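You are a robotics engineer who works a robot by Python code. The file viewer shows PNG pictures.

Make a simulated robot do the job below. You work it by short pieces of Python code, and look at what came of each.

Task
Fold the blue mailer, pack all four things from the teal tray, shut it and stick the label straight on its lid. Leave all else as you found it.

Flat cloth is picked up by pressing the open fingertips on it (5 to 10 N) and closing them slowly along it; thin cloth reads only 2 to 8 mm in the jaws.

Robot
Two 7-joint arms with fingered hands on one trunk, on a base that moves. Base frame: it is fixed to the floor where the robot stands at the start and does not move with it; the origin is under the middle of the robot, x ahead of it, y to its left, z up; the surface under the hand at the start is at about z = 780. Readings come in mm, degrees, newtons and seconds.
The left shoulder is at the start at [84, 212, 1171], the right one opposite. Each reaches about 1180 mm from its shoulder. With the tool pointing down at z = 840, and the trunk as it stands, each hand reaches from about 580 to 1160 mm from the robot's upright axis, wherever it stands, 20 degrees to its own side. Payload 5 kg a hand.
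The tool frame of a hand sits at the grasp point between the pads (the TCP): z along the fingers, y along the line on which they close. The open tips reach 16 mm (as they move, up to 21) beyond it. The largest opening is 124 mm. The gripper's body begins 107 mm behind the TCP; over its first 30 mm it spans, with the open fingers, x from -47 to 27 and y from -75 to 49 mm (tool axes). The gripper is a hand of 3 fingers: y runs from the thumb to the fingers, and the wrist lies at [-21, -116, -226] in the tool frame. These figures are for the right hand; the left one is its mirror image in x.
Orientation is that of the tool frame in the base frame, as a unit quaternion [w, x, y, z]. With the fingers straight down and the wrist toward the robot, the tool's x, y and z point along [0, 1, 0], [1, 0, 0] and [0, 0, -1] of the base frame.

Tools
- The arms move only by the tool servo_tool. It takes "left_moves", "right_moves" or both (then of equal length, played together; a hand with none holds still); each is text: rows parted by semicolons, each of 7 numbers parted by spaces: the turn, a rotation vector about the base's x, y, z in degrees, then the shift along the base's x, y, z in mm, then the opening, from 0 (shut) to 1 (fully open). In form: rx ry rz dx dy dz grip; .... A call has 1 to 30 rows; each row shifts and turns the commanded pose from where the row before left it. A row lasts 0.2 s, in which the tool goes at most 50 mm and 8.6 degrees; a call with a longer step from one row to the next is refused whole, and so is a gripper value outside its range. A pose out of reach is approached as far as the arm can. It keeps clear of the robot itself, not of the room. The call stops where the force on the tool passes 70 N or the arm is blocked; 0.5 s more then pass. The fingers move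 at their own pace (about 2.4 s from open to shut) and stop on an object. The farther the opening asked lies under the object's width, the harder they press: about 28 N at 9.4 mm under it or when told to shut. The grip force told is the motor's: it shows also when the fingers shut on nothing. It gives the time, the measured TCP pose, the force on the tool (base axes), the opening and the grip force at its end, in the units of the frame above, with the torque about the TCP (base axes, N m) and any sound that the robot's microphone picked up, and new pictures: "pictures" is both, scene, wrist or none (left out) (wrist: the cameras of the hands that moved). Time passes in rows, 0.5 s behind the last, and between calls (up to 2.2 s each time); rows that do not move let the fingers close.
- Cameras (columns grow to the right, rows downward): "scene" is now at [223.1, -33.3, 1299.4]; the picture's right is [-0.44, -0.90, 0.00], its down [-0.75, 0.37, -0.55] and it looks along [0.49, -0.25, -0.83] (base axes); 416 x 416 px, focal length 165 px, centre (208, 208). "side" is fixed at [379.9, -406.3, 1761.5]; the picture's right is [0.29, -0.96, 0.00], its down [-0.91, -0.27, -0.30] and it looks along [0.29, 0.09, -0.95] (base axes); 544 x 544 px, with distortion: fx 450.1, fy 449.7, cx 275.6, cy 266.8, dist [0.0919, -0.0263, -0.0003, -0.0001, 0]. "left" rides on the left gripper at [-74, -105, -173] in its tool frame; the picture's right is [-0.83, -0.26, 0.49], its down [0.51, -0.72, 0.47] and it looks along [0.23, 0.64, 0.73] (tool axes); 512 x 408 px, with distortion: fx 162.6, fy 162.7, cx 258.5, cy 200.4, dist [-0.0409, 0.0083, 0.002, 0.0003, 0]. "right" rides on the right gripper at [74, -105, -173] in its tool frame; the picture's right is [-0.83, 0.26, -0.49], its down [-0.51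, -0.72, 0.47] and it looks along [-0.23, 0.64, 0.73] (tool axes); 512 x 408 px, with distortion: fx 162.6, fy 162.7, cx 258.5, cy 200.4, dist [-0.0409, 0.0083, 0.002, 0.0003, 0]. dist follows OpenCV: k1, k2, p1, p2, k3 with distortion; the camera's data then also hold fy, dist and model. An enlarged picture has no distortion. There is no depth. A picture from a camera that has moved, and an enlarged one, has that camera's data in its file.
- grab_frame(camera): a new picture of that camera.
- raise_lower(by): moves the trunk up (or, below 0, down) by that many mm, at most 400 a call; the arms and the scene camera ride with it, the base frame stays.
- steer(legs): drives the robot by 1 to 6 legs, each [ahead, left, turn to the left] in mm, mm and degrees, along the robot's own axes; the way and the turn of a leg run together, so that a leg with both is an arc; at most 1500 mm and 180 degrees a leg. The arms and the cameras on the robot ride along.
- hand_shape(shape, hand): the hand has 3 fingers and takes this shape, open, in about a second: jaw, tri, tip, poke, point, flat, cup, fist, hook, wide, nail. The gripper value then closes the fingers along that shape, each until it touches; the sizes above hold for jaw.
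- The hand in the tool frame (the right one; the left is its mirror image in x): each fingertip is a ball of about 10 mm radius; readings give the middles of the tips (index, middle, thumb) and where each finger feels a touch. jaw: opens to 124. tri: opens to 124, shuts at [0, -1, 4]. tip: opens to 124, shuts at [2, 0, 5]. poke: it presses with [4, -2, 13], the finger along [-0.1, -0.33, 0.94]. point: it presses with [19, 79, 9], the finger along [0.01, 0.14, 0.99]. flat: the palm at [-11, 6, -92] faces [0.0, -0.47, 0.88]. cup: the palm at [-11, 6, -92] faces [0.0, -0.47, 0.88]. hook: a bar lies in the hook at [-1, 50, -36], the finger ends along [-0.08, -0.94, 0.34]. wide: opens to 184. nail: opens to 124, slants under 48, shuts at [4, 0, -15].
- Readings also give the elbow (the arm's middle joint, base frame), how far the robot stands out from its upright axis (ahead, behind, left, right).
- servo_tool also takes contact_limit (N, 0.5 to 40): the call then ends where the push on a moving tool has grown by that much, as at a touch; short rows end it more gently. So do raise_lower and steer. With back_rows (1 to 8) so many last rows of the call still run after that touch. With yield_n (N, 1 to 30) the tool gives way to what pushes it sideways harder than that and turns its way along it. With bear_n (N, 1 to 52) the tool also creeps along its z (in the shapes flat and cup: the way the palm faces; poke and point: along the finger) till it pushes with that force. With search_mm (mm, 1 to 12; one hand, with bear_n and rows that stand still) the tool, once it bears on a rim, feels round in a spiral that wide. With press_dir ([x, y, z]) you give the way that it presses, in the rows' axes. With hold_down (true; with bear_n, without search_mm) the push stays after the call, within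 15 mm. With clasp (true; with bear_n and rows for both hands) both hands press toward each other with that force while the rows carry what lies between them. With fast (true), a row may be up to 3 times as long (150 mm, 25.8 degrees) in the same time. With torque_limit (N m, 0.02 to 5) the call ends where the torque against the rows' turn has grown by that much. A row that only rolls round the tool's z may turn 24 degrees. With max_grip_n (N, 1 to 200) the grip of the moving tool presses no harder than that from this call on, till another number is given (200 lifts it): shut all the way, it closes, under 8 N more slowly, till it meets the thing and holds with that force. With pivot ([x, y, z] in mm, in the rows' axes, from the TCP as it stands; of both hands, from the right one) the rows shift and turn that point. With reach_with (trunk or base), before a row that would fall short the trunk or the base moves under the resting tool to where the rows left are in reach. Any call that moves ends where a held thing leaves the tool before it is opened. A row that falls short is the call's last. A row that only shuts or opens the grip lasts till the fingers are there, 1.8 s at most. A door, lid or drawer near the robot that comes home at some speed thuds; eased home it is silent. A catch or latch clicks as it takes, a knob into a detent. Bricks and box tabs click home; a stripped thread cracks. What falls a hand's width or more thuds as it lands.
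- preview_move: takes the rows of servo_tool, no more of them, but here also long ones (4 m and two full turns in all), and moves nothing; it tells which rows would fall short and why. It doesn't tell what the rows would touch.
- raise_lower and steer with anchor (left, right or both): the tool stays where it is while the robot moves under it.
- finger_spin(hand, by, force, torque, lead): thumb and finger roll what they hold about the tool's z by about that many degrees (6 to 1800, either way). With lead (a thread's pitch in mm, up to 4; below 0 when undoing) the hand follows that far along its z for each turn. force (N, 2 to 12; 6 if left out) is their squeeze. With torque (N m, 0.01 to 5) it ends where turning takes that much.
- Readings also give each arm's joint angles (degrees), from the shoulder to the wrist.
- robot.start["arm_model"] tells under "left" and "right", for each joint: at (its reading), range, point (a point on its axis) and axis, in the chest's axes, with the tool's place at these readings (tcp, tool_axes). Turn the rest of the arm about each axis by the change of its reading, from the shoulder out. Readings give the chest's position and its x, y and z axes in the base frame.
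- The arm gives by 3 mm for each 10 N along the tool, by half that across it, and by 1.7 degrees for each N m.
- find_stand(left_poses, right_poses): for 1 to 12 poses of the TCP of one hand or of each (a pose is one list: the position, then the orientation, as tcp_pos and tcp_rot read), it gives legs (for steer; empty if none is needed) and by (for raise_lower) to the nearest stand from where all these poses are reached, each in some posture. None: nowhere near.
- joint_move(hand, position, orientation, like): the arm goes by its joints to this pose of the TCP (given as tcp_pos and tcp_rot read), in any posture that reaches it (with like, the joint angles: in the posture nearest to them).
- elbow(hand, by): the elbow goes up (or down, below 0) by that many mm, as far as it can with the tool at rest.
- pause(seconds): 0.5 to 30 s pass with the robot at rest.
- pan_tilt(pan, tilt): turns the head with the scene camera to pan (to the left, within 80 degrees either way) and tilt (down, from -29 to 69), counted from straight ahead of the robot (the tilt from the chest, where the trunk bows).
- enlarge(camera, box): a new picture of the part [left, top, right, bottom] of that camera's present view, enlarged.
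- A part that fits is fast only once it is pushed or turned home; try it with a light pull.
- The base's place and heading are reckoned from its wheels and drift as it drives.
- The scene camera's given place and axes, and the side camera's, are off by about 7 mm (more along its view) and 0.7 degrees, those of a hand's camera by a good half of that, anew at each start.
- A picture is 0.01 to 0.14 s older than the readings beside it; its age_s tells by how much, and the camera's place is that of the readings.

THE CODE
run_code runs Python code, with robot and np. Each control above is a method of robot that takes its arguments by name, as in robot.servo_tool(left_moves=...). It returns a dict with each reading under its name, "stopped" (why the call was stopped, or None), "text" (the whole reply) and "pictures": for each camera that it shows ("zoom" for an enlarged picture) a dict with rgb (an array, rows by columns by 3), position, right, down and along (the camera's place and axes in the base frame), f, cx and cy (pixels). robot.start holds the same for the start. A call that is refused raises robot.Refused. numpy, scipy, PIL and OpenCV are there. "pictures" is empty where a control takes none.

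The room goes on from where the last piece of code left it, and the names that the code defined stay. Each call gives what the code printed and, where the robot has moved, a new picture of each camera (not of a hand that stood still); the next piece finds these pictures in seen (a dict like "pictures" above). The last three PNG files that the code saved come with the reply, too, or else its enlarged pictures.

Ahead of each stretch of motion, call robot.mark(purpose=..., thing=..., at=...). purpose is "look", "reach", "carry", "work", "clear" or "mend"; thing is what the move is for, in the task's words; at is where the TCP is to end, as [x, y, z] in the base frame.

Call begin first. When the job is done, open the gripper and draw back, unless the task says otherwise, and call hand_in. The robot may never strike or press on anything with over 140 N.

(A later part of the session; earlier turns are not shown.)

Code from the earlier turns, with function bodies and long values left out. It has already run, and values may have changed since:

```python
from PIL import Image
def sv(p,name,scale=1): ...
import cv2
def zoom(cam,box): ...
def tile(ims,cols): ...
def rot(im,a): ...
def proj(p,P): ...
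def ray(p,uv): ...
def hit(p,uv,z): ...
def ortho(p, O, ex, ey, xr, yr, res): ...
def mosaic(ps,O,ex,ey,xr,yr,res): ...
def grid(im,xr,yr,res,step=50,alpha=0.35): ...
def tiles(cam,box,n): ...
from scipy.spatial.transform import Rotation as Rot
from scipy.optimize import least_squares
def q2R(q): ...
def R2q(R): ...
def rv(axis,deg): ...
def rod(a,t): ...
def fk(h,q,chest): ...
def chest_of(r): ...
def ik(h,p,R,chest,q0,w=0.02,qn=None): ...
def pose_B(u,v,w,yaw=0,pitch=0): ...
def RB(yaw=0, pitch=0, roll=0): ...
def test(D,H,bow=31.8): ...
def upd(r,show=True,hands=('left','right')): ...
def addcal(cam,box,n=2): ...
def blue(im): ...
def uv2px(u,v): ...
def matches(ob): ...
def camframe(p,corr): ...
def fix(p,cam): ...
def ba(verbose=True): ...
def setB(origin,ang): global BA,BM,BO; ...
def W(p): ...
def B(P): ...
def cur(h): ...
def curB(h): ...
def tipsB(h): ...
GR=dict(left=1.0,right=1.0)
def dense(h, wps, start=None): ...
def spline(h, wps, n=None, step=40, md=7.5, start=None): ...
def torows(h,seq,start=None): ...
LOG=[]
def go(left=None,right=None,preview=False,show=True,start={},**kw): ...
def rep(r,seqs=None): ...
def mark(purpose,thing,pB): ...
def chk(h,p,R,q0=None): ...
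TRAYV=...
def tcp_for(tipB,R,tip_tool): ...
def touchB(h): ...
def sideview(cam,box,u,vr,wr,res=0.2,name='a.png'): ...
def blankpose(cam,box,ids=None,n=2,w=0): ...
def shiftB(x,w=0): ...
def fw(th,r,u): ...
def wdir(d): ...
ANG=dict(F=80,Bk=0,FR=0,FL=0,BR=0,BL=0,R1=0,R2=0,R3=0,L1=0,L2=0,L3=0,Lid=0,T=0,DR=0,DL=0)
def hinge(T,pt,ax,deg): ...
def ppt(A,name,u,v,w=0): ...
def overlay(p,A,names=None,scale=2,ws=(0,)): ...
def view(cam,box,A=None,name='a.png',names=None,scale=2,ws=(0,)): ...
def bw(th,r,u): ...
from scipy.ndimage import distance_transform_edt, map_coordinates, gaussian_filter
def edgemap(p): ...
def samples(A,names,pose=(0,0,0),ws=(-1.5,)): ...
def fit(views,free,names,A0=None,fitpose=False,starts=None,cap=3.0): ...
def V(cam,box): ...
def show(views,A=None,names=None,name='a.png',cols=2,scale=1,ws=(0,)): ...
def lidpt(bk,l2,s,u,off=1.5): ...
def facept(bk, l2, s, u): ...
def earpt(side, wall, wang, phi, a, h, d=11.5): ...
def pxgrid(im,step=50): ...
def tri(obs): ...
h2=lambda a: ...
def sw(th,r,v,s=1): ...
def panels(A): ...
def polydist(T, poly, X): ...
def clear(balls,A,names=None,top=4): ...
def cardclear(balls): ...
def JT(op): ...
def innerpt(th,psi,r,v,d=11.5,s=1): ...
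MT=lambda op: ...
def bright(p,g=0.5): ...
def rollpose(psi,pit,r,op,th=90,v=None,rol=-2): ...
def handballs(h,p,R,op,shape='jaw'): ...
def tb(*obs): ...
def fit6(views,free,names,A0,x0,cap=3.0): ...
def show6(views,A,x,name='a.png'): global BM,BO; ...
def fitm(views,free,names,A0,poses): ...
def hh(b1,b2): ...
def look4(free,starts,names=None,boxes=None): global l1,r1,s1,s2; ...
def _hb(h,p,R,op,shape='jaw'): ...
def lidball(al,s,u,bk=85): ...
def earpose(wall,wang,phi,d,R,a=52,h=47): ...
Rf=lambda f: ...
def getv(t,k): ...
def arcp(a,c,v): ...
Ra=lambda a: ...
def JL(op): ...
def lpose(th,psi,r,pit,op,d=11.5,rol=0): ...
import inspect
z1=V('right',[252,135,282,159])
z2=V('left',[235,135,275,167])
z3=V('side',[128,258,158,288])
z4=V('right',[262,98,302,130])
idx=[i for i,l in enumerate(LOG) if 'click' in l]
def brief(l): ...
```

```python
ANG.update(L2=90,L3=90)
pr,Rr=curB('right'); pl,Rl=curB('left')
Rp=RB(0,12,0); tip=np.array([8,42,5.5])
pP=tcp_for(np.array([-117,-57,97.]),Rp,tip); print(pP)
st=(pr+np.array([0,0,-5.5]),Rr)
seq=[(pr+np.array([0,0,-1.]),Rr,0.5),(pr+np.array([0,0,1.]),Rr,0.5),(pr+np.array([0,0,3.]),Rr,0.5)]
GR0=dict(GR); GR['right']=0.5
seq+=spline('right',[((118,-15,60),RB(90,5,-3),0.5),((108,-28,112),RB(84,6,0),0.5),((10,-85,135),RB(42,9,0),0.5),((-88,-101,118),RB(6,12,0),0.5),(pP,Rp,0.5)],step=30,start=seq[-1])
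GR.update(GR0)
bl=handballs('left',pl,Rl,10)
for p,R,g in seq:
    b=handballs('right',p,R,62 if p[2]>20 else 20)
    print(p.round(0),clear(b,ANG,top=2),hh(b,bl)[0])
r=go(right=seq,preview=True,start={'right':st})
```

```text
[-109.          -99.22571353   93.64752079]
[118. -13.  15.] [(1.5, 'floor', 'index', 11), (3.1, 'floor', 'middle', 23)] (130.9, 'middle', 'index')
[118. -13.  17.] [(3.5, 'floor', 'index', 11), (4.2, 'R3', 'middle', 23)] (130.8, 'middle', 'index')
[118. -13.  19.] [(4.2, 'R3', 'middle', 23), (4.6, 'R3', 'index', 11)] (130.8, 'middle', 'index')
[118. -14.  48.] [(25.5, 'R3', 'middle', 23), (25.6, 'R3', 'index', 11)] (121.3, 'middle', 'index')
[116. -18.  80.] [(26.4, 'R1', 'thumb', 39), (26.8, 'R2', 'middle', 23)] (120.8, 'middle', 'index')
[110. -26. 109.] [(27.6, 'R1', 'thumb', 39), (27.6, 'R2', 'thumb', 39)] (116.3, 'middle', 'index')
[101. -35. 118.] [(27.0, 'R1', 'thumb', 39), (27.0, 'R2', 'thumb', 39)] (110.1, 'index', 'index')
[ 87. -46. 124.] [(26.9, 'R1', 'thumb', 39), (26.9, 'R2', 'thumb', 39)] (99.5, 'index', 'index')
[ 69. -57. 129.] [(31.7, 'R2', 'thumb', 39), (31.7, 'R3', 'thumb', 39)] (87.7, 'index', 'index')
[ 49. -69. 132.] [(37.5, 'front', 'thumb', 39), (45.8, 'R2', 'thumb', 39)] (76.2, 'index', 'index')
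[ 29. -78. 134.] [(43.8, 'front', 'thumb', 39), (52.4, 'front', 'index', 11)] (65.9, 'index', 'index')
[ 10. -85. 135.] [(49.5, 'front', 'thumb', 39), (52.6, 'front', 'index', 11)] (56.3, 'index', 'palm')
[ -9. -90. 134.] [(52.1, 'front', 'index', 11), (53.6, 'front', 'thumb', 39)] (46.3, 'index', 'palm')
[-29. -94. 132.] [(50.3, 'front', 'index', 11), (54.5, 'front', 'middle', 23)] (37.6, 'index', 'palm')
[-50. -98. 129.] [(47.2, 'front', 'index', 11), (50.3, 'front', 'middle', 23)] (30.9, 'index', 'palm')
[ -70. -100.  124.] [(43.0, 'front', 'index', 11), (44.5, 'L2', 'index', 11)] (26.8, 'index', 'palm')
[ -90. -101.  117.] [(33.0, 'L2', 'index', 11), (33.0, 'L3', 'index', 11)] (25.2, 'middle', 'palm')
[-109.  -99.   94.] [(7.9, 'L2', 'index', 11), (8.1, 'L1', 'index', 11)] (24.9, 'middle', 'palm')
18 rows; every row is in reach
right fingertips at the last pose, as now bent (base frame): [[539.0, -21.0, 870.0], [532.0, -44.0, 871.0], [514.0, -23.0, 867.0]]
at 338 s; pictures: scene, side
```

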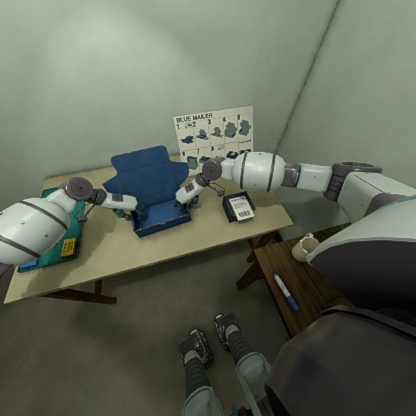

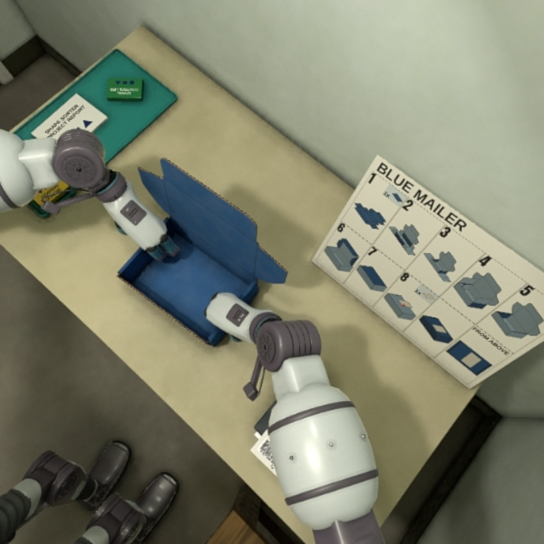

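```python
mark('reach','left inner wall of the blue mailer (top)',pP)
pl,Rl=curB('left')
r=go(right=seq,left=[(pl,Rl,0.0)],start={'right':st},max_grip_n=8)
z1=V('right',[180,100,340,230]); z2=V('left',[200,120,380,270]); z3=V('side',[100,225,190,315]); z4=V('scene',[110,185,180,255])
show([bright(x,0.6) for x in (z1,z2,z3,z4)])
```

```text
t 342.5 stopped: None
  | left_touch: [[-8.8, 7.4, 4.7], [15.3, 6.7, 3.5], [-0.8, -3.1, 2.6]]
  | left joints allow a turn about the tool's z of: [140.0, -70.0]
  | right joints allow a turn about the tool's z of: [60.0, -280.0]
left tcpB [-118.1   15.1   26.1] err [ 2.5  1.2 -0.3] 0.1deg F [-0.9  0.1  3.3] T [-0.05  0.04  0.  ] open 11.4 gf 8.0
   tips [[-103.7, 6.3, 20.6], [-103.0, 29.0, 21.6], [-129.1, 14.3, 24.5]] tool [[-8.7, 14.4, 5.4], [14.0, 15.1, 4.3], [-0.8, -11.0, 1.7]]
   q [66.3, 40.9, -67.6, 90.1, 92.1, -63.5, -60.3] elbowB [-482. -324.  316.]
right tcpB [-108.3  -99.4   89.5] err [ 0.7 -0.2 -4.1] 0.4deg F [-0.3  0.3  0.3] T [-0.02 -0.01  0.04] open 60.2 gf 0.1
   tips [[-117.0, -59.4, 93.4], [-93.6, -57.5, 93.1], [-107.8, -138.6, 78.0]] tool [[8.6, 40.0, 4.3], [-14.8, 41.7, 5.0], [-0.3, -40.7, 3.3]]
   q [42.3, 14.8, -65.9, 120.3, -17.0, -101.2, 67.4] elbowB [ 323. -323.  132.]
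at 343 s; pictures: scene, right, side, a.png
```

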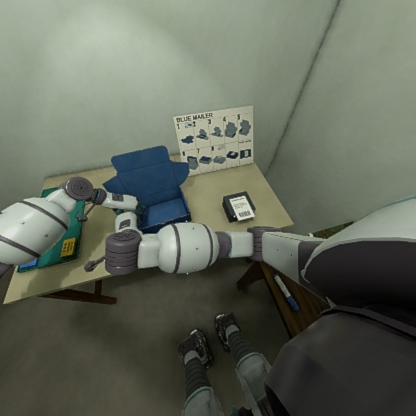

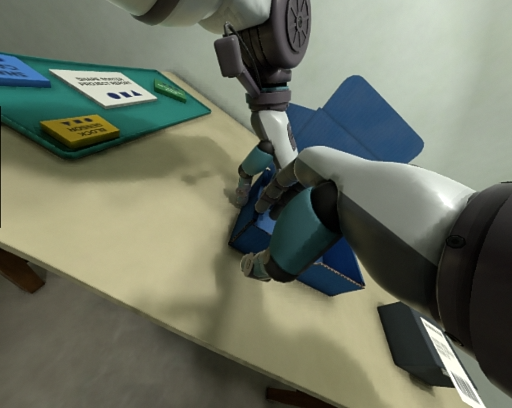

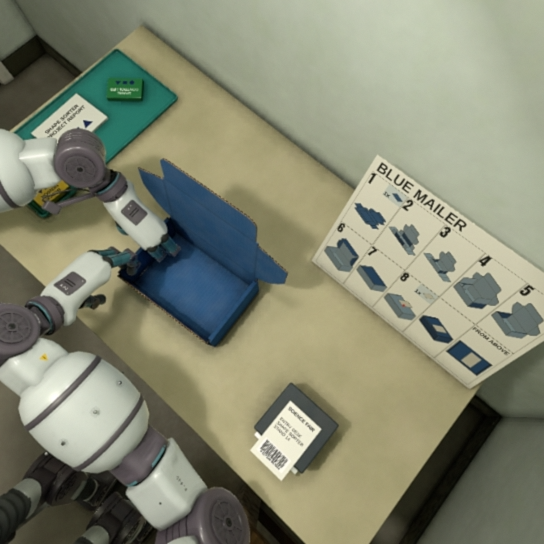

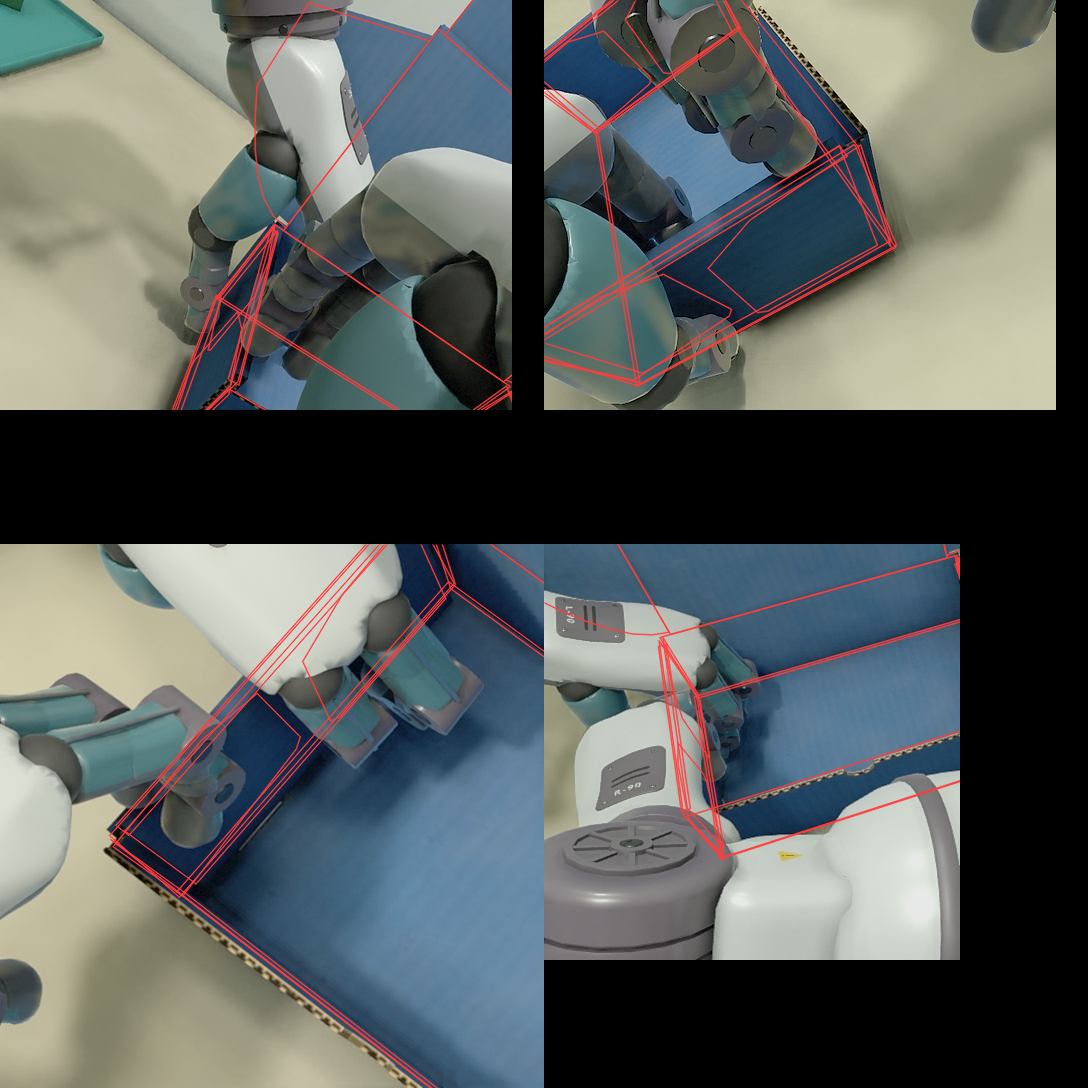

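```python
TR=[V('right',[0,40,220,190]),V('right',[30,100,130,170]),V('right',[40,55,200,125]),V('right',[0,45,70,100])]
mark('work','left inner wall of the blue mailer (top)',pP+np.array([0,0,-12]))
p,R=curB('right')
r=go(right=[(p,R,0.5)]*8,bear_n=36,press_dir=[0,0,-1])
Image.fromarray(tile([x['rgb'] for x in TR],2)).save('b.png')
```

```text
t 344.5 stopped: None
  | left_mean force: [3.43, 0.32, 0.37]
  | left_touch: [[-9.4, 7.0, 5.0], [14.7, 6.4, 3.4], [0.0, -2.4, 2.0]]
  | right_mean force: [-5.68, 0.48, 23.67]
  | right_touch: [[8.6, 44.9, 15.7], -, -]
  | right joints allow a turn about the tool's z of: [60.0, -220.0]
  | heard: click, click
right tcpB [-108.9 -102.7   82.5] err [-0.6 -3.3 -7. ] 3.5deg F [ 1.8 -9.7 34.7] T [ 1.64  0.29 -0.03] open 62.0 gf 0.1
   tips [[-117.0, -61.8, 88.4], [-94.0, -61.1, 88.2], [-109.2, -141.9, 68.8]] tool [[8.2, 41.0, 5.1], [-14.8, 41.7, 5.0], [0.1, -41.4, 3.1]]
   q [41.0, 15.6, -67.3, 119.9, -20.9, -98.1, 69.3] elbowB [ 330. -335.  129.]
at 344 s; pictures: scene, right, side, b.png
```

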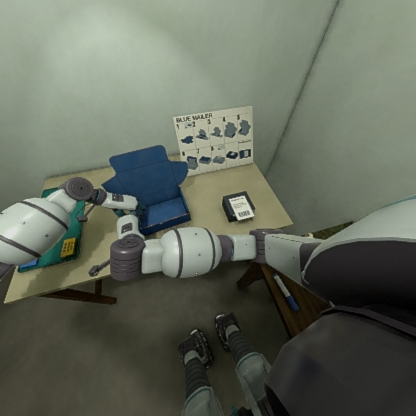

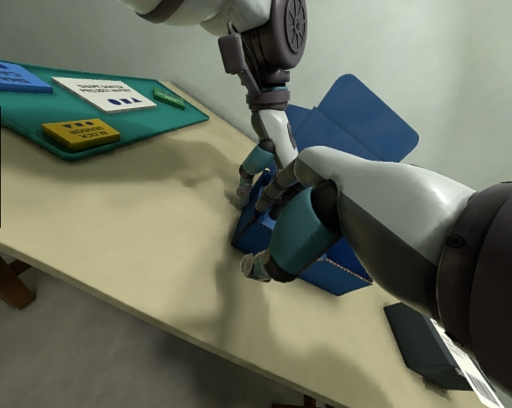

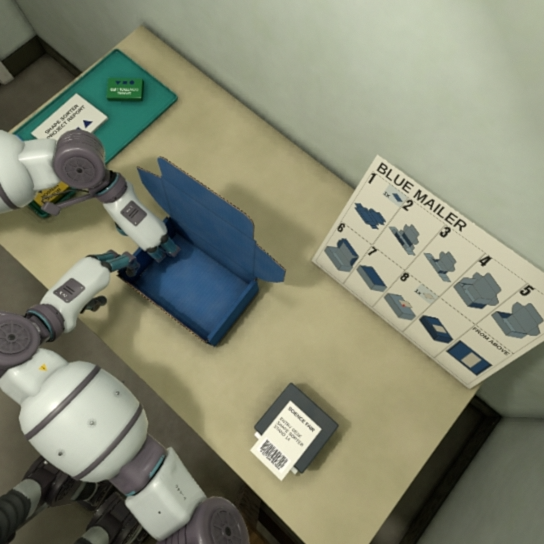

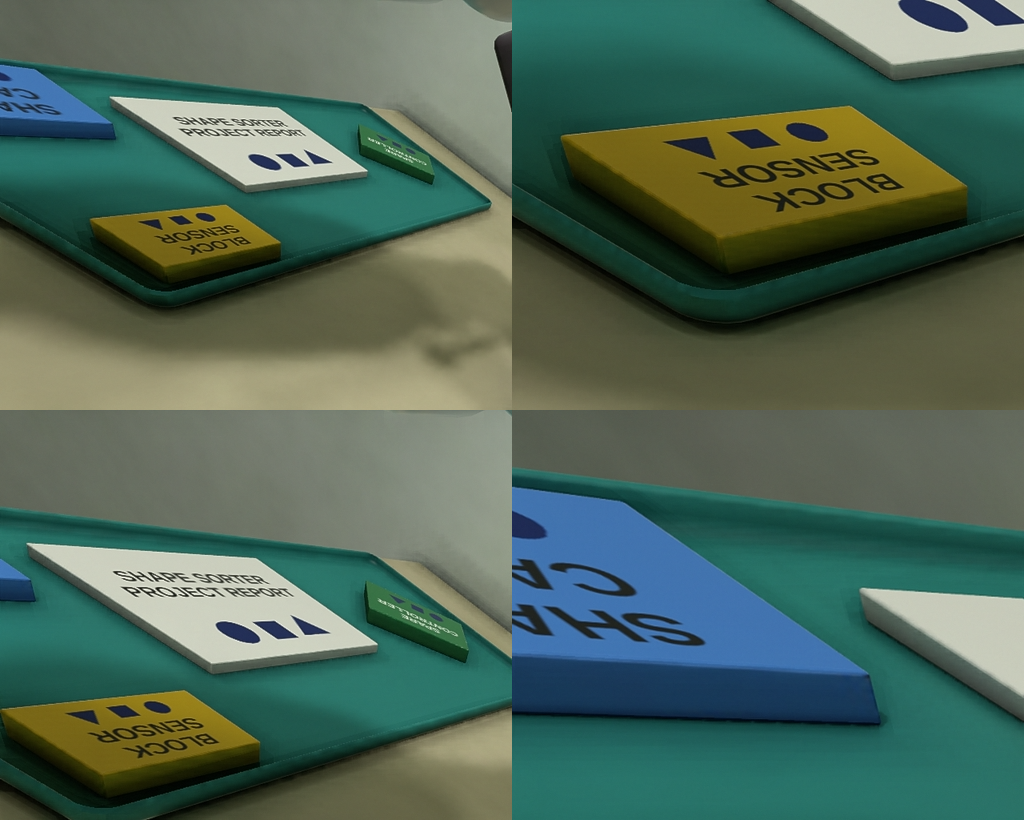

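```python
print(type(TRAYV), TRAYV.keys() if isinstance(TRAYV,dict) else len(TRAYV))
vs=list(TRAYV.values()) if isinstance(TRAYV,dict) else list(TRAYV)
for p in vs: print(p['rgb'].shape,np.round(p['position']),p['f'])
Image.fromarray(tile([x['rgb'] for x in vs],2)).save('a.png')
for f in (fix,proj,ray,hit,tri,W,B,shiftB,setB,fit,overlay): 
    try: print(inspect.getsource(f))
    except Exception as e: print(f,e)
```

```text
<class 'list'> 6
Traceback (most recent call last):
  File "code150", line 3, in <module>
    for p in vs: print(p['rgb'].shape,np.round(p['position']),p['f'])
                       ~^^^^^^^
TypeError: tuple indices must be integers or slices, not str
at 344 s; pictures: none, as the robot has not moved
```

```python
vs=[]
for t in TRAYV:
    p=[x for x in t if isinstance(x,dict)][0]; print([x for x in t if not isinstance(x,dict)],p['rgb'].shape,np.round(p['position']),p['f'],p.keys()); vs.append(p)
Image.fromarray(tile([x['rgb'] for x in vs],3)).save('a.png')
```

```text
['right'] (410, 512, 3) [ 305. -152. 1064.] 790.2 dict_keys(['position', 'right', 'down', 'along', 'f', 'cx', 'cy', 'age_s', 'rgb'])
['right'] (410, 512, 3) [ 305. -152. 1064.] 770.3 dict_keys(['position', 'right', 'down', 'along', 'f', 'cx', 'cy', 'age_s', 'rgb'])
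['scene'] (416, 416, 3) [  82.  -55. 1474.] 855.9 dict_keys(['position', 'right', 'down', 'along', 'f', 'cx', 'cy', 'age_s', 'rgb'])
['left'] (410, 512, 3) [ 562. -167. 1236.] 504.6 dict_keys(['position', 'right', 'down', 'along', 'f', 'cx', 'cy', 'age_s', 'rgb'])
['right'] (410, 512, 3) [ 623. -125. 1219.] 621.6 dict_keys(['position', 'right', 'down', 'along', 'f', 'cx', 'cy', 'age_s', 'rgb'])
['right'] (410, 512, 3) [ 623. -125. 1219.] 559.8 dict_keys(['position', 'right', 'down', 'along', 'f', 'cx', 'cy', 'age_s', 'rgb'])
at 344 s; pictures: a.png
```

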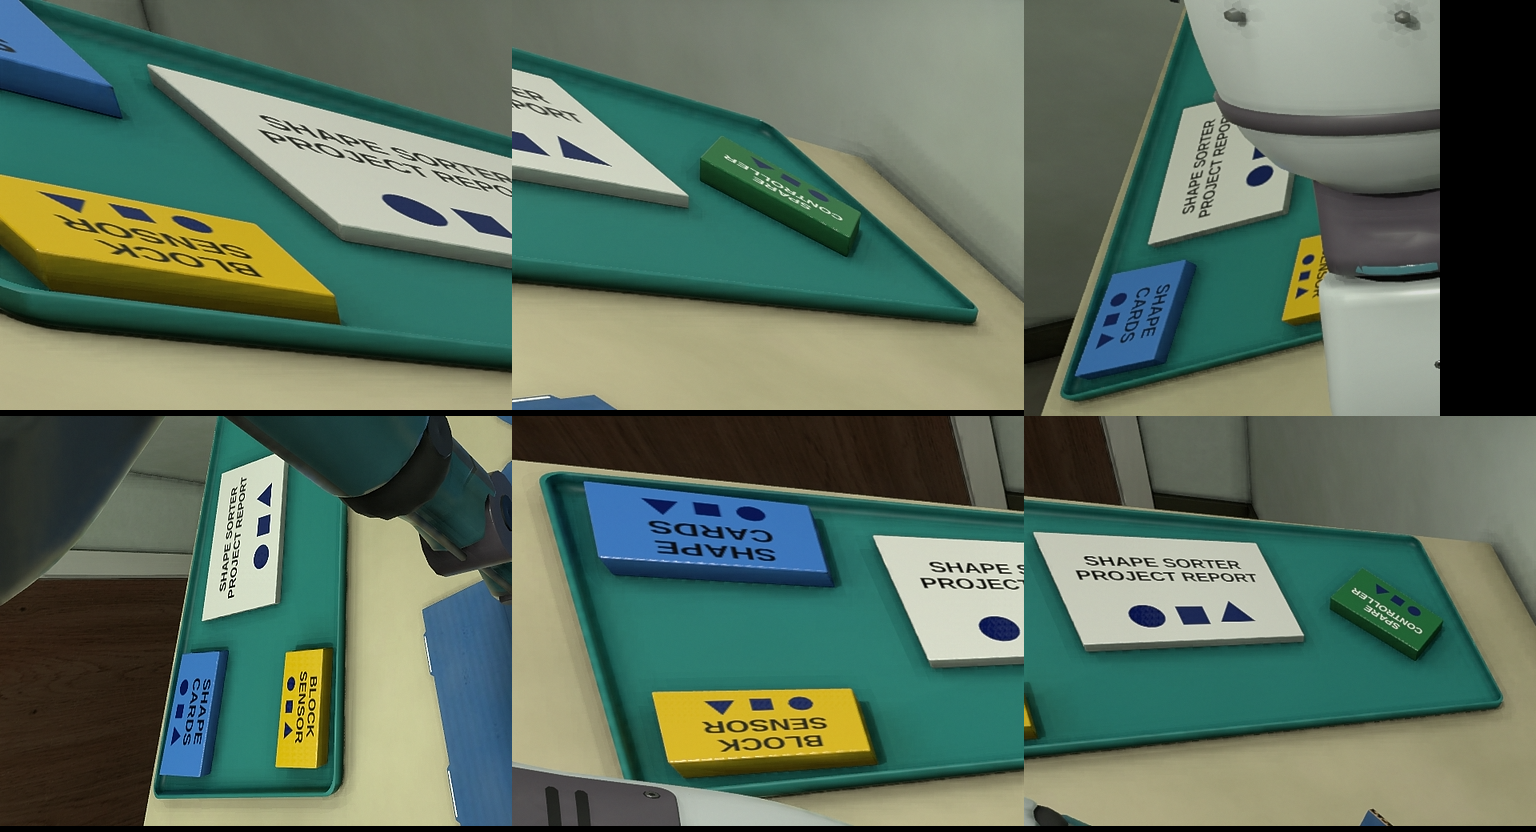

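```python
OV=[fix(p,c) for c,p in [(([x for x in t if not isinstance(x,dict)][0]),[x for x in t if isinstance(x,dict)][0]) for t in TRAYV]]
NV=[V('side',[90,60,160,130]),V('side',[15,80,125,190]),V('side',[20,165,90,235]),V('scene',[10,225,90,285]),V('right',[0,50,70,105]),V('right',[30,105,130,175]),V('right',[40,65,200,135])]
Image.fromarray(tile([x['rgb'] for x in NV],4)).save('a.png')
v4,v5=OV[4],OV[5]
for nm,p,pts,z in (('blue',v4,[(584,482),(809,505),(829,573),(599,560)],800),('yellow',v4,[(653,692),(852,688),(873,752),(669,764)],800),('white',v5,[(1034,533),(1256,543),(1303,636),(1084,645)],790),('green',v5,[(1361,568),(1443,621),(1420,649),(1330,600)],800)):
    off=np.array([512 if p is v4 else 1024,416])
    Q=np.array([hit(p,np.array(x)-off,z) for x in pts]); print(nm,Q[:,:2].round(0).tolist(),np.linalg.norm(Q-np.roll(Q,-1,0),axis=1).round(0),B(Q.mean(0)).round(0))
```

```text
blue [[736.0, 392.0], [814.0, 354.0], [789.0, 304.0], [711.0, 342.0]] [87. 56. 87. 56.] [-541.   -6.   18.]
yellow [[679.0, 260.0], [745.0, 228.0], [726.0, 186.0], [659.0, 220.0]] [74. 46. 75. 45.] [-403.  -19.   18.]
white [[833.0, 334.0], [970.0, 279.0], [929.0, 182.0], [793.0, 238.0]] [148. 105. 147. 104.] [-497.  137.    8.]
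green [[1028.0, 216.0], [1052.0, 134.0], [1003.0, 119.0], [972.0, 196.0]] [85. 51. 83. 59.] [-457.  293.   18.]
at 344 s; pictures: none, as the robot has not moved
```

```python
from scipy.spatial import ConvexHull
from scipy import ndimage as ndi
ITEM=dict(blue=[762,348,-26,87,56,800],yellow=[702,223,-26,75,46,800],white=[881,258,-22,148,105,790],green=[1014,166,-72,80,50,800]); ZT=783.0
def corners(x,zb):
    a=np.radians(x[2]); e=np.array([np.cos(a),np.sin(a),0]); f=np.array([-np.sin(a),np.cos(a),0])
    return np.array([[x[0],x[1],z]+e*s*x[3]/2+f*t*x[4]/2 for z in (x[5],zb) for s,t in((1,1),(1,-1),(-1,-1),(-1,1))])
def cmask(p,nm):
    im=cv2.GaussianBlur(p['rgb'],(0,0),0.8).astype(float)+1; r,g,b=im[...,0],im[...,1],im[...,2]
    if nm=='blue': m=(b>1.2*g)&(b>1.4*r)
    if nm=='yellow': m=(b<0.42*g)&(r>0.85*g)
    if nm=='white': m=(r>0.8*g)&(b>0.78*g)&(g>70)
    if nm=='green': m=(b<0.72*g)&(r<0.7*g)
    return m
AV=OV+NV
def edges_for(p,nm,x,zb,R=10):
    uv=proj(p,corners(x,zb)); h,w=p['rgb'].shape[:2]
    if np.abs(uv).max()>5000: return []
    m=ndi.binary_fill_holes(cmask(p,nm)).astype(float); m=cv2.GaussianBlur(m,(0,0),0.7)
    hv=ConvexHull(uv).vertices; c=uv.mean(0); out=[]
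    for i,j in zip(hv,np.roll(hv,-1)):
        d=uv[j]-uv[i]; L=np.linalg.norm(d)
        if L<8: continue
        n=np.array([d[1],-d[0]])/L; n*=np.sign(n@(uv[i]-c))
        for s in np.linspace(0.15,0.85,max(2,int(L/12))):
            q=uv[i]+d*s; t=np.arange(-R,R+.1,.5); S=q+t[:,None]*n
            if S.min()<2 or S[:,0].max()>w-2 or S[:,1].max()>h-2: continue
            v=map_coordinates(m,[S[:,1]-.5,S[:,0]-.5],order=1)
            k=np.where((v[:-1]>=.5)&(v[1:]<.5))[0]
            if len(k)==1: out.append((i,j,q+n*(t[k[0]]+.25)))
    return out
def fititem(nm,x,zb,views):
    x=np.array(list(x)+[zb],float)
    for R in (22,12,8,6):
        E=[(p,edges_for(p,nm,x[:6],x[6],R)) for p in views]
        def f(y):
            C=corners(y[:6],y[6]); out=[]
            for p,es in E:
                if not es: continue
                uv=proj(p,C); sc=np.linalg.norm(C.mean(0)-p['position'])/p['f']
                for i,j,q in es:
                    d=uv[j]-uv[i]; out.append(((q-uv[i])[0]*d[1]-(q-uv[i])[1]*d[0])/np.linalg.norm(d)*sc)
            return np.array(out)
        s=least_squares(f,x,loss='soft_l1',f_scale=0.7); x=s.x
    print(nm,x.round(1),'h %.1f'%(x[5]-x[6]),'rms %.2f'%np.sqrt((f(x)**2).mean()),[len(e) for p,e in E]); return x
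FIT={nm:fititem(nm,x,ZT,AV) for nm,x in ITEM.items()}
def drawitems(p,FIT):
    im=p['rgb'].copy()
    for nm,x in FIT.items():
        uv=proj(p,corners(x[:6],x[6]))
        if np.abs(uv).max()>5000: continue
        for i,j in [(0,1),(1,2),(2,3),(3,0),(4,5),(5,6),(6,7),(7,4),(0,4),(1,5),(2,6),(3,7)]:
            cv2.line(im,tuple(np.round((uv[i]-.5)*16).astype(int).tolist()),tuple(np.round((uv[j]-.5)*16).astype(int).tolist()),(255,40,40),1,cv2.LINE_AA,4)
    return im
Image.fromarray(tile([drawitems(p,FIT) for p in OV],3)).save('a.png')
Image.fromarray(tile([drawitems(p,FIT) for p in NV[:6]],3)).save('b.png')
```

```text
blue [764.4 356.1 -27.2  87.1  56.7 794.6 783. ] h 11.6 rms 1.06 [19, 0, 33, 30, 51, 0, 0, 3, 0, 11, 62, 0, 5]
yellow [702.  227.2 -26.2  74.3  44.2 796.1 784.1] h 11.9 rms 0.93 [63, 0, 11, 28, 46, 1, 0, 4, 26, 27, 0, 72, 47]
white [881.1 258.7 -22.5 147.1 105.3 789.5 783.5] h 5.9 rms 1.01 [68, 32, 28, 35, 33, 54, 23, 52, 0, 1, 21, 21, 62]
green [1016.6  170.   -72.9   84.8   58.1  794.9  782.3] h 12.6 rms 1.38 [0, 31, 0, 0, 0, 26, 70, 17, 0, 0, 0, 0, 24]
at 344 s; pictures: a.png, b.png
```

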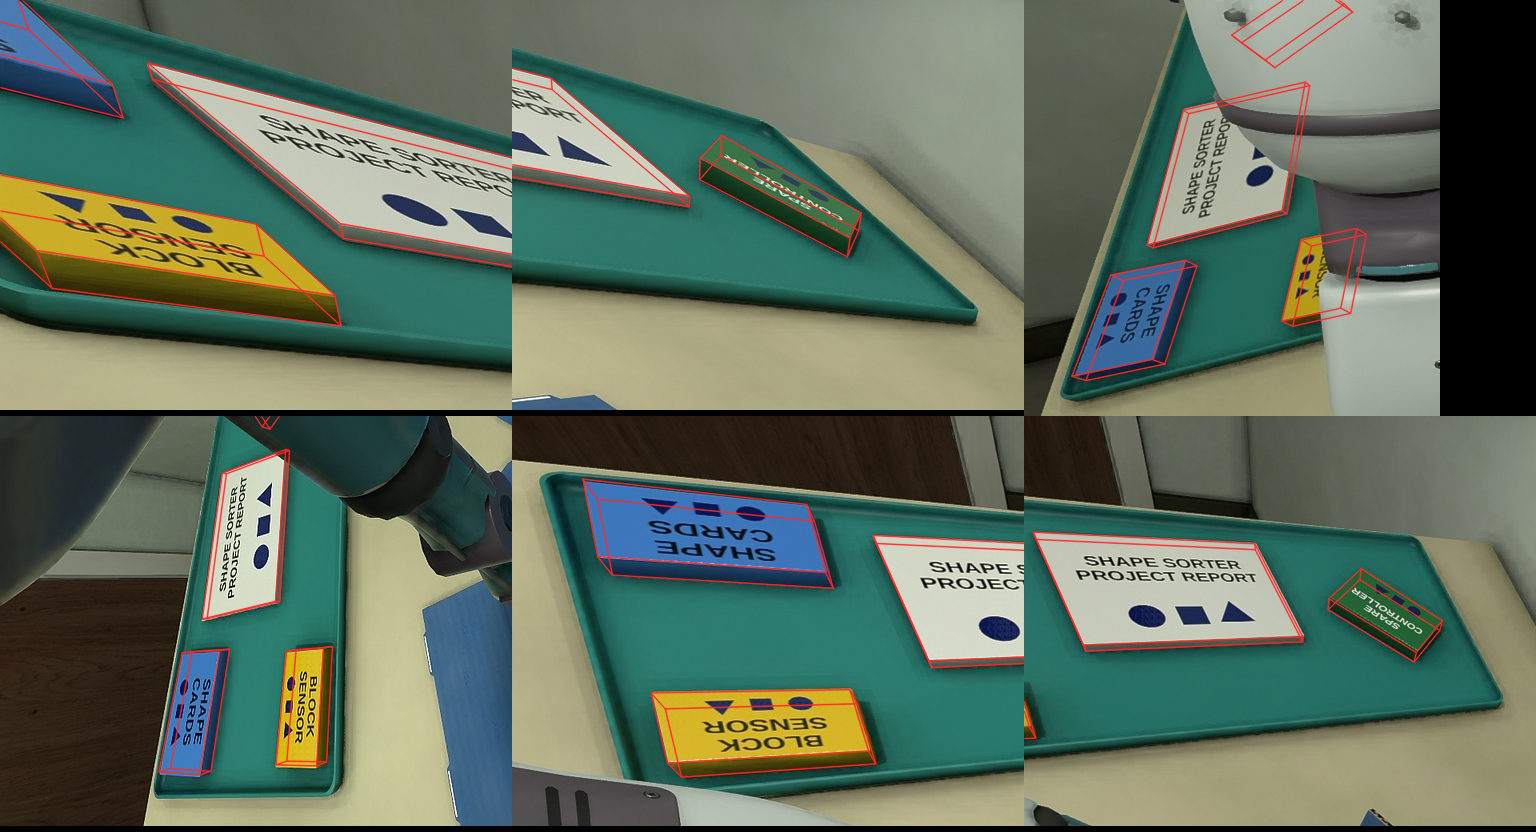

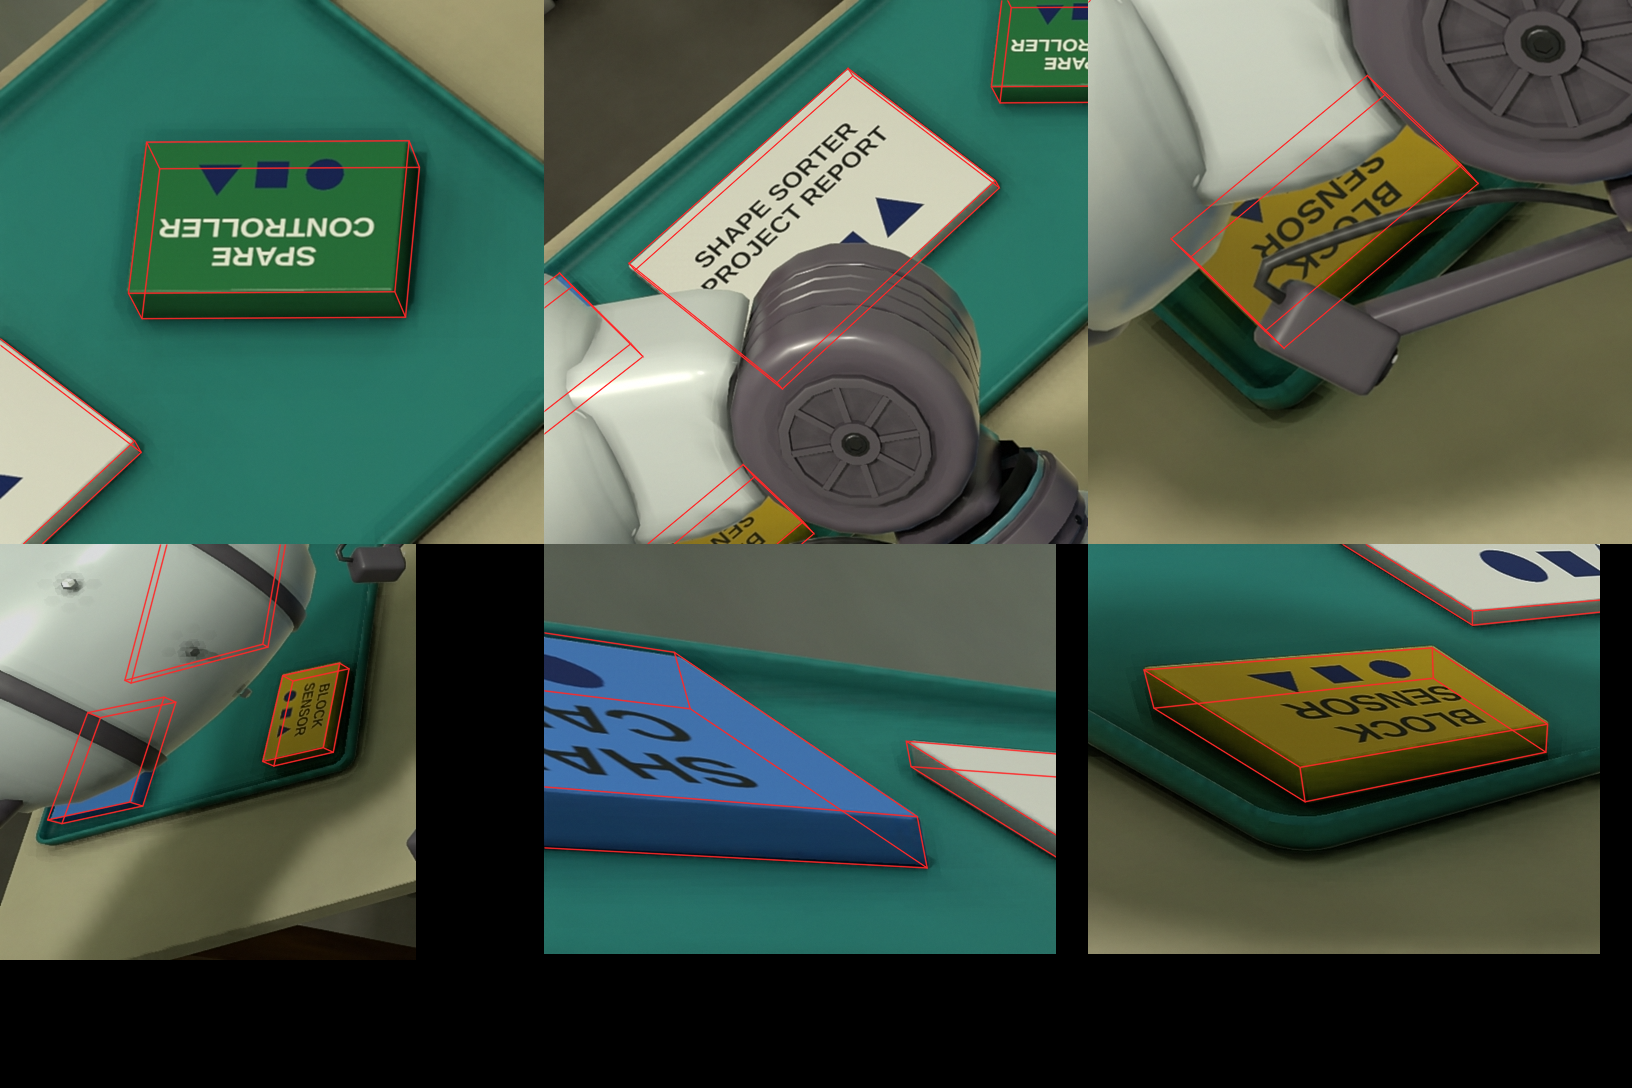

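```python
a=np.radians(-25.5); TU=np.array([np.sin(a),-np.cos(a),0]); TVv=np.array([np.cos(a),np.sin(a),0])
TO=np.array([733,290,0.])
ims=[]
for z in (783.3,791):
    for p in (OV[4],OV[3],OV[2]):
        im=ortho(p,TO+np.array([0,0,z]),TU,TVv,(-140,130),(-90,90),0.5).copy()
        for nm in('blue','yellow','white'):
            C=corners(FIT[nm][:6],783.3)[4:]-TO; q=np.c_[(C@TU+140)/.5,(90-C@TVv)/.5]
            cv2.polylines(im,[q.round().astype(np.int32)],True,(255,40,40),1)
        for k in range(-140,130,20): cv2.line(im,(int((k+140)*2),352),(int((k+140)*2),360),(255,255,0),1)
        for k in range(-80,90,20): cv2.line(im,(0,int((90-k)*2)),(8,int((90-k)*2)),(255,255,0),1)
        ims.append(im)
Image.fromarray(tile(ims,3)).save('a.png')
for nm in FIT:
    C=corners(FIT[nm][:6],783.3)[4:]-TO; print(nm,np.c_[C@TU,C@TVv].round(0).tolist())
```

```text
blue [[-100.0, 44.0], [-44.0, 43.0], [-46.0, -44.0], [-103.0, -43.0]]
yellow [[48.0, 37.0], [93.0, 36.0], [92.0, -38.0], [47.0, -38.0]]
white [[-92.0, 218.0], [13.0, 223.0], [21.0, 76.0], [-84.0, 71.0]]
green [[-2.0, 358.0], [37.0, 315.0], [-25.0, 258.0], [-65.0, 300.0]]
at 344 s; pictures: a.png
```

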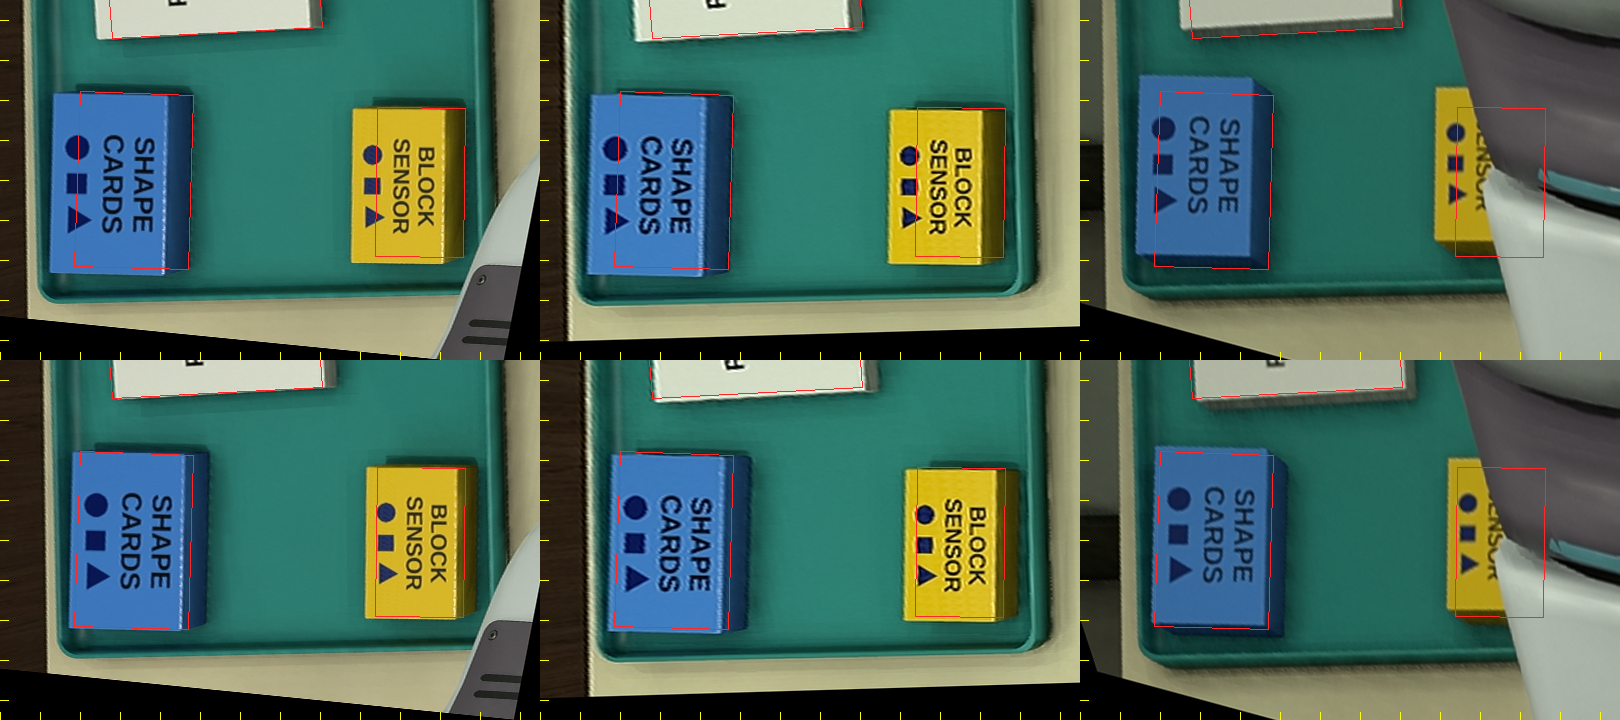

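```python
def parse(l): return dict(x.split(': ',1) for x in l.split('\n') if ': ' in x)
seenop=set()
for l in LOG:
    d=parse(l)
    for h in('left','right'):
        if d.get(h+'_shape')=='wide' and round(float(d[h+'_opening'])/4) not in seenop:
            seenop.add(round(float(d[h+'_opening'])/4)); print(h,d[h+'_opening'],d[h+'_fingertips'],d[h+'_touch'])
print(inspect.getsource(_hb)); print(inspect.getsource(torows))
for nm,x in FIT.items(): print(nm,B([x[0],x[1],783.3]).round(1),'yawB',round(x[2]-BA,1))
def poseW(pB,R):
    q=Rot.from_matrix(BM@R).as_quat(); return list(W(pB).round(1))+[q[3],q[0],q[1],q[2]]
for nm,x in FIT.items():
    for yaw in ([x[2]-BA] if nm!='green' else [x[2]-BA,x[2]-BA+90]):
        ps=poseW(B([x[0],x[1],798]),RB(yaw,0,0)); print(nm,round(yaw),robot.find_stand(left_poses=[[float(v) for v in ps]])['text'])
```

```text
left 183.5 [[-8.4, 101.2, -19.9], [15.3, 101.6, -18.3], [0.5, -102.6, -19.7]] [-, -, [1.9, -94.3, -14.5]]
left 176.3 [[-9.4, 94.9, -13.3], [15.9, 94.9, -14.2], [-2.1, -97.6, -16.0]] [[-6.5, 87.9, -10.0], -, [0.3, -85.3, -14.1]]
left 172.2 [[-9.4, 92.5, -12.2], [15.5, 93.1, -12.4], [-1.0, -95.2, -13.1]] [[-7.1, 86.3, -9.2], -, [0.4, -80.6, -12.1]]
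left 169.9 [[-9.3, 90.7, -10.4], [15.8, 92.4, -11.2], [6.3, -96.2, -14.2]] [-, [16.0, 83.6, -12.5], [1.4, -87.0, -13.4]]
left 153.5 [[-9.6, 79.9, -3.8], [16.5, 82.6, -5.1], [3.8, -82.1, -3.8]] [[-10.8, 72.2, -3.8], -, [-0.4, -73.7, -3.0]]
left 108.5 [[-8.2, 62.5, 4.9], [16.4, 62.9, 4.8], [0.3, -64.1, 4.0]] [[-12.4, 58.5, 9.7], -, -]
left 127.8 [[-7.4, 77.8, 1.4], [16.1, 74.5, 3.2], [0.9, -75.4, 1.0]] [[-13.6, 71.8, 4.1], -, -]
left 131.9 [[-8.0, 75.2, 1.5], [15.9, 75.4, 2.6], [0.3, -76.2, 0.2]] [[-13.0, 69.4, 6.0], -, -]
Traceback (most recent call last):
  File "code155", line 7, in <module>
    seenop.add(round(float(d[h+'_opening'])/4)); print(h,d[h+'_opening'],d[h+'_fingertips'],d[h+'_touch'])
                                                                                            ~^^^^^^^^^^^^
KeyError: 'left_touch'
at 344 s; pictures: none, as the robot has not moved
```

```python
for nm,x in FIT.items(): print(nm,B([x[0],x[1],783.3]).round(1),'yawB',round(x[2]-BA,1))
def poseW(pB,R):
    q=Rot.from_matrix(BM@R).as_quat(); return [float(v) for v in list(W(pB).round(1))+[q[3],q[0],q[1],q[2]]]
for nm,x in FIT.items():
    for yaw in ([x[2]-BA] if nm!='green' else [x[2]-BA,x[2]-BA+90]):
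        ps=poseW(B([x[0],x[1],798]),RB(yaw,0,0)); print(nm,round(yaw),robot.find_stand(left_poses=[ps])['text'])
```

```text
blue [-548.8   -6.7    1. ] yawB -7.0
yellow [-406.3  -20.9    1. ] yawB -6.0
white [-497.6  136.3    1. ] yawB -2.3
green [-461.2  294.2    1. ] yawB -52.8
blue -7 legs: []
by: 0.0
yellow -6 legs: []
by: 0.0
white -2 legs: []
by: -100.0
green -53 legs: [[150.0, 150.0, 0.0]]
by: -100.0
green 37 legs: [[75.0, 0.0, 0.0]]
by: -100.0
at 344 s; pictures: scene, side
```

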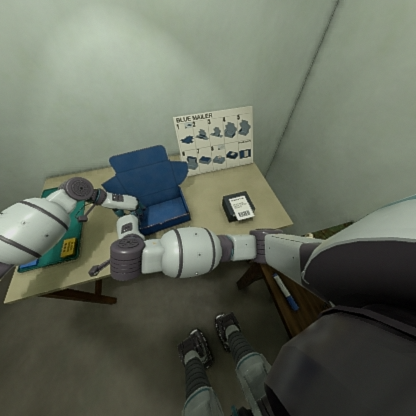

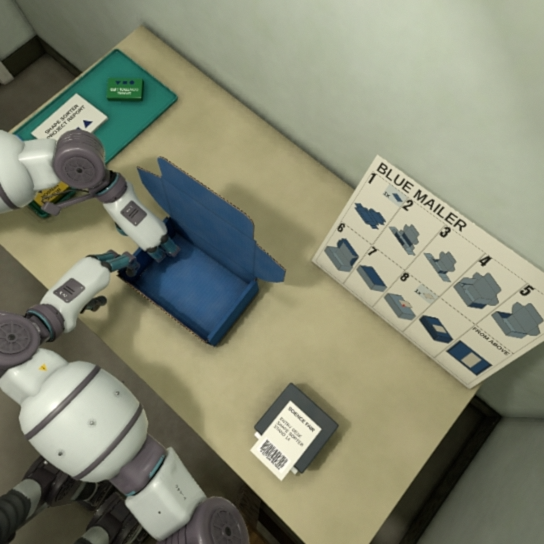

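```python
am=robot.start['arm_model']; print({k:(v if k in('tcp',) else '...') for k,v in am['left'].items()} if isinstance(am['left'],dict) else am['left'])
print(am['left'])
def pv(h,pB,R,g=0.5):
    r=robot.preview_move(**{h+'_moves':'; '.join(torows(h,[(np.asarray(pB,float),R,g)]))}); return r['text'].split('\n')[0]+' '+' '.join(l for l in r['text'].split('\n')[1:] if 'fingertips' not in l)
for nm,yaw,pit in(('white',-2.3,0),('green',37.2,0),('green',37.2,15),('green',-52.8,0)):
    x=FIT[nm]; print(nm,yaw,pit,pv('left',B([x[0],x[1],792]),RB(yaw,pit,0)))
```

```text
{'at': '...', 'range': '...', 'point': '...', 'axis': '...', 'slides': '...', 'tcp': [720.6, 50.8, 131.1], 'tool_axes': '...', 'A': '...', 'P': '...'}
{'at': [69.16, 7.49, -23.97, 113.21, 7.45, -110.35, 26.73], 'range': [[-66.0, 170.0], [-23.0, 147.0], [-147.0, 147.0], [2.0, 144.0], [-164.0, 164.0], [-115.0, 115.0], [-172.0, 172.0]], 'point': [[20.0, 127.9, 0.0], [20.0, 211.7, 0.0], [153.0, 230.4, -50.6], [476.7, 259.7, -138.7], [509.6, 198.7, -10.5], [503.3, 72.1, 261.8], [554.6, 72.1, 241.9]], 'axis': [[0.0, -1.0, 0.0], [0.3557, 0.0, 0.9346], [-0.9266, -0.1304, 0.3527], [-0.0332, -0.9059, -0.4221], [0.021, 0.4216, -0.9065], [-0.1625, -0.8932, -0.4192], [-0.9322, -0.0003, 0.3618]], 'slides': [False, False, False, False, False, False, False], 'tcp': [720.6, 50.8, 131.1], 'tool_axes': [[-0.0003, 1.0, 0.0], [0.85, 0.0003, 0.5268], [0.5268, 0.0001, -0.85]], 'A': array([[ 0.00000000e+00, -1.00000000e+00,  0.00000000e+00],
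       [ 3.55700062e-01,  0.00000000e+00,  9.34600164e-01],
       [-9.26605092e-01, -1.30400717e-01,  3.52701938e-01],
       [-3.32012374e-02, -9.05933765e-01, -4.22115733e-01],
       [ 2.10007370e-02,  4.21614797e-01, -9.06531815e-01],
       [-1.62504783e-01, -8.93226293e-01, -4.19212340e-01],
       [-9.32248399e-01, -3.00015576e-04,  3.61818784e-01]]), 'P': array([[  20. ,  127.9,    0. ],
       [  20. ,  211.7,    0. ],
       [ 153. ,  230.4,  -50.6],
       [ 476.7,  259.7, -138.7],
       [ 509.6,  198.7,  -10.5],
       [ 503.3,   72.1,  261.8],
       [ 554.6,   72.1,  241.9]])}
white -2.3 0 every row is in reach 
green 37.2 0 every row is in reach 
green 37.2 15 every row is in reach 
green -52.8 0 left hand would fall short: row 1 (row 1: the arm is stretched; short by 78.0 mm and 6.0 degrees; the last pose is in reach with the trunk moved by -100.0 mm; with reach_with the robot looks for a place from which the rows are in reach)
at 344 s; pictures: scene, side
```

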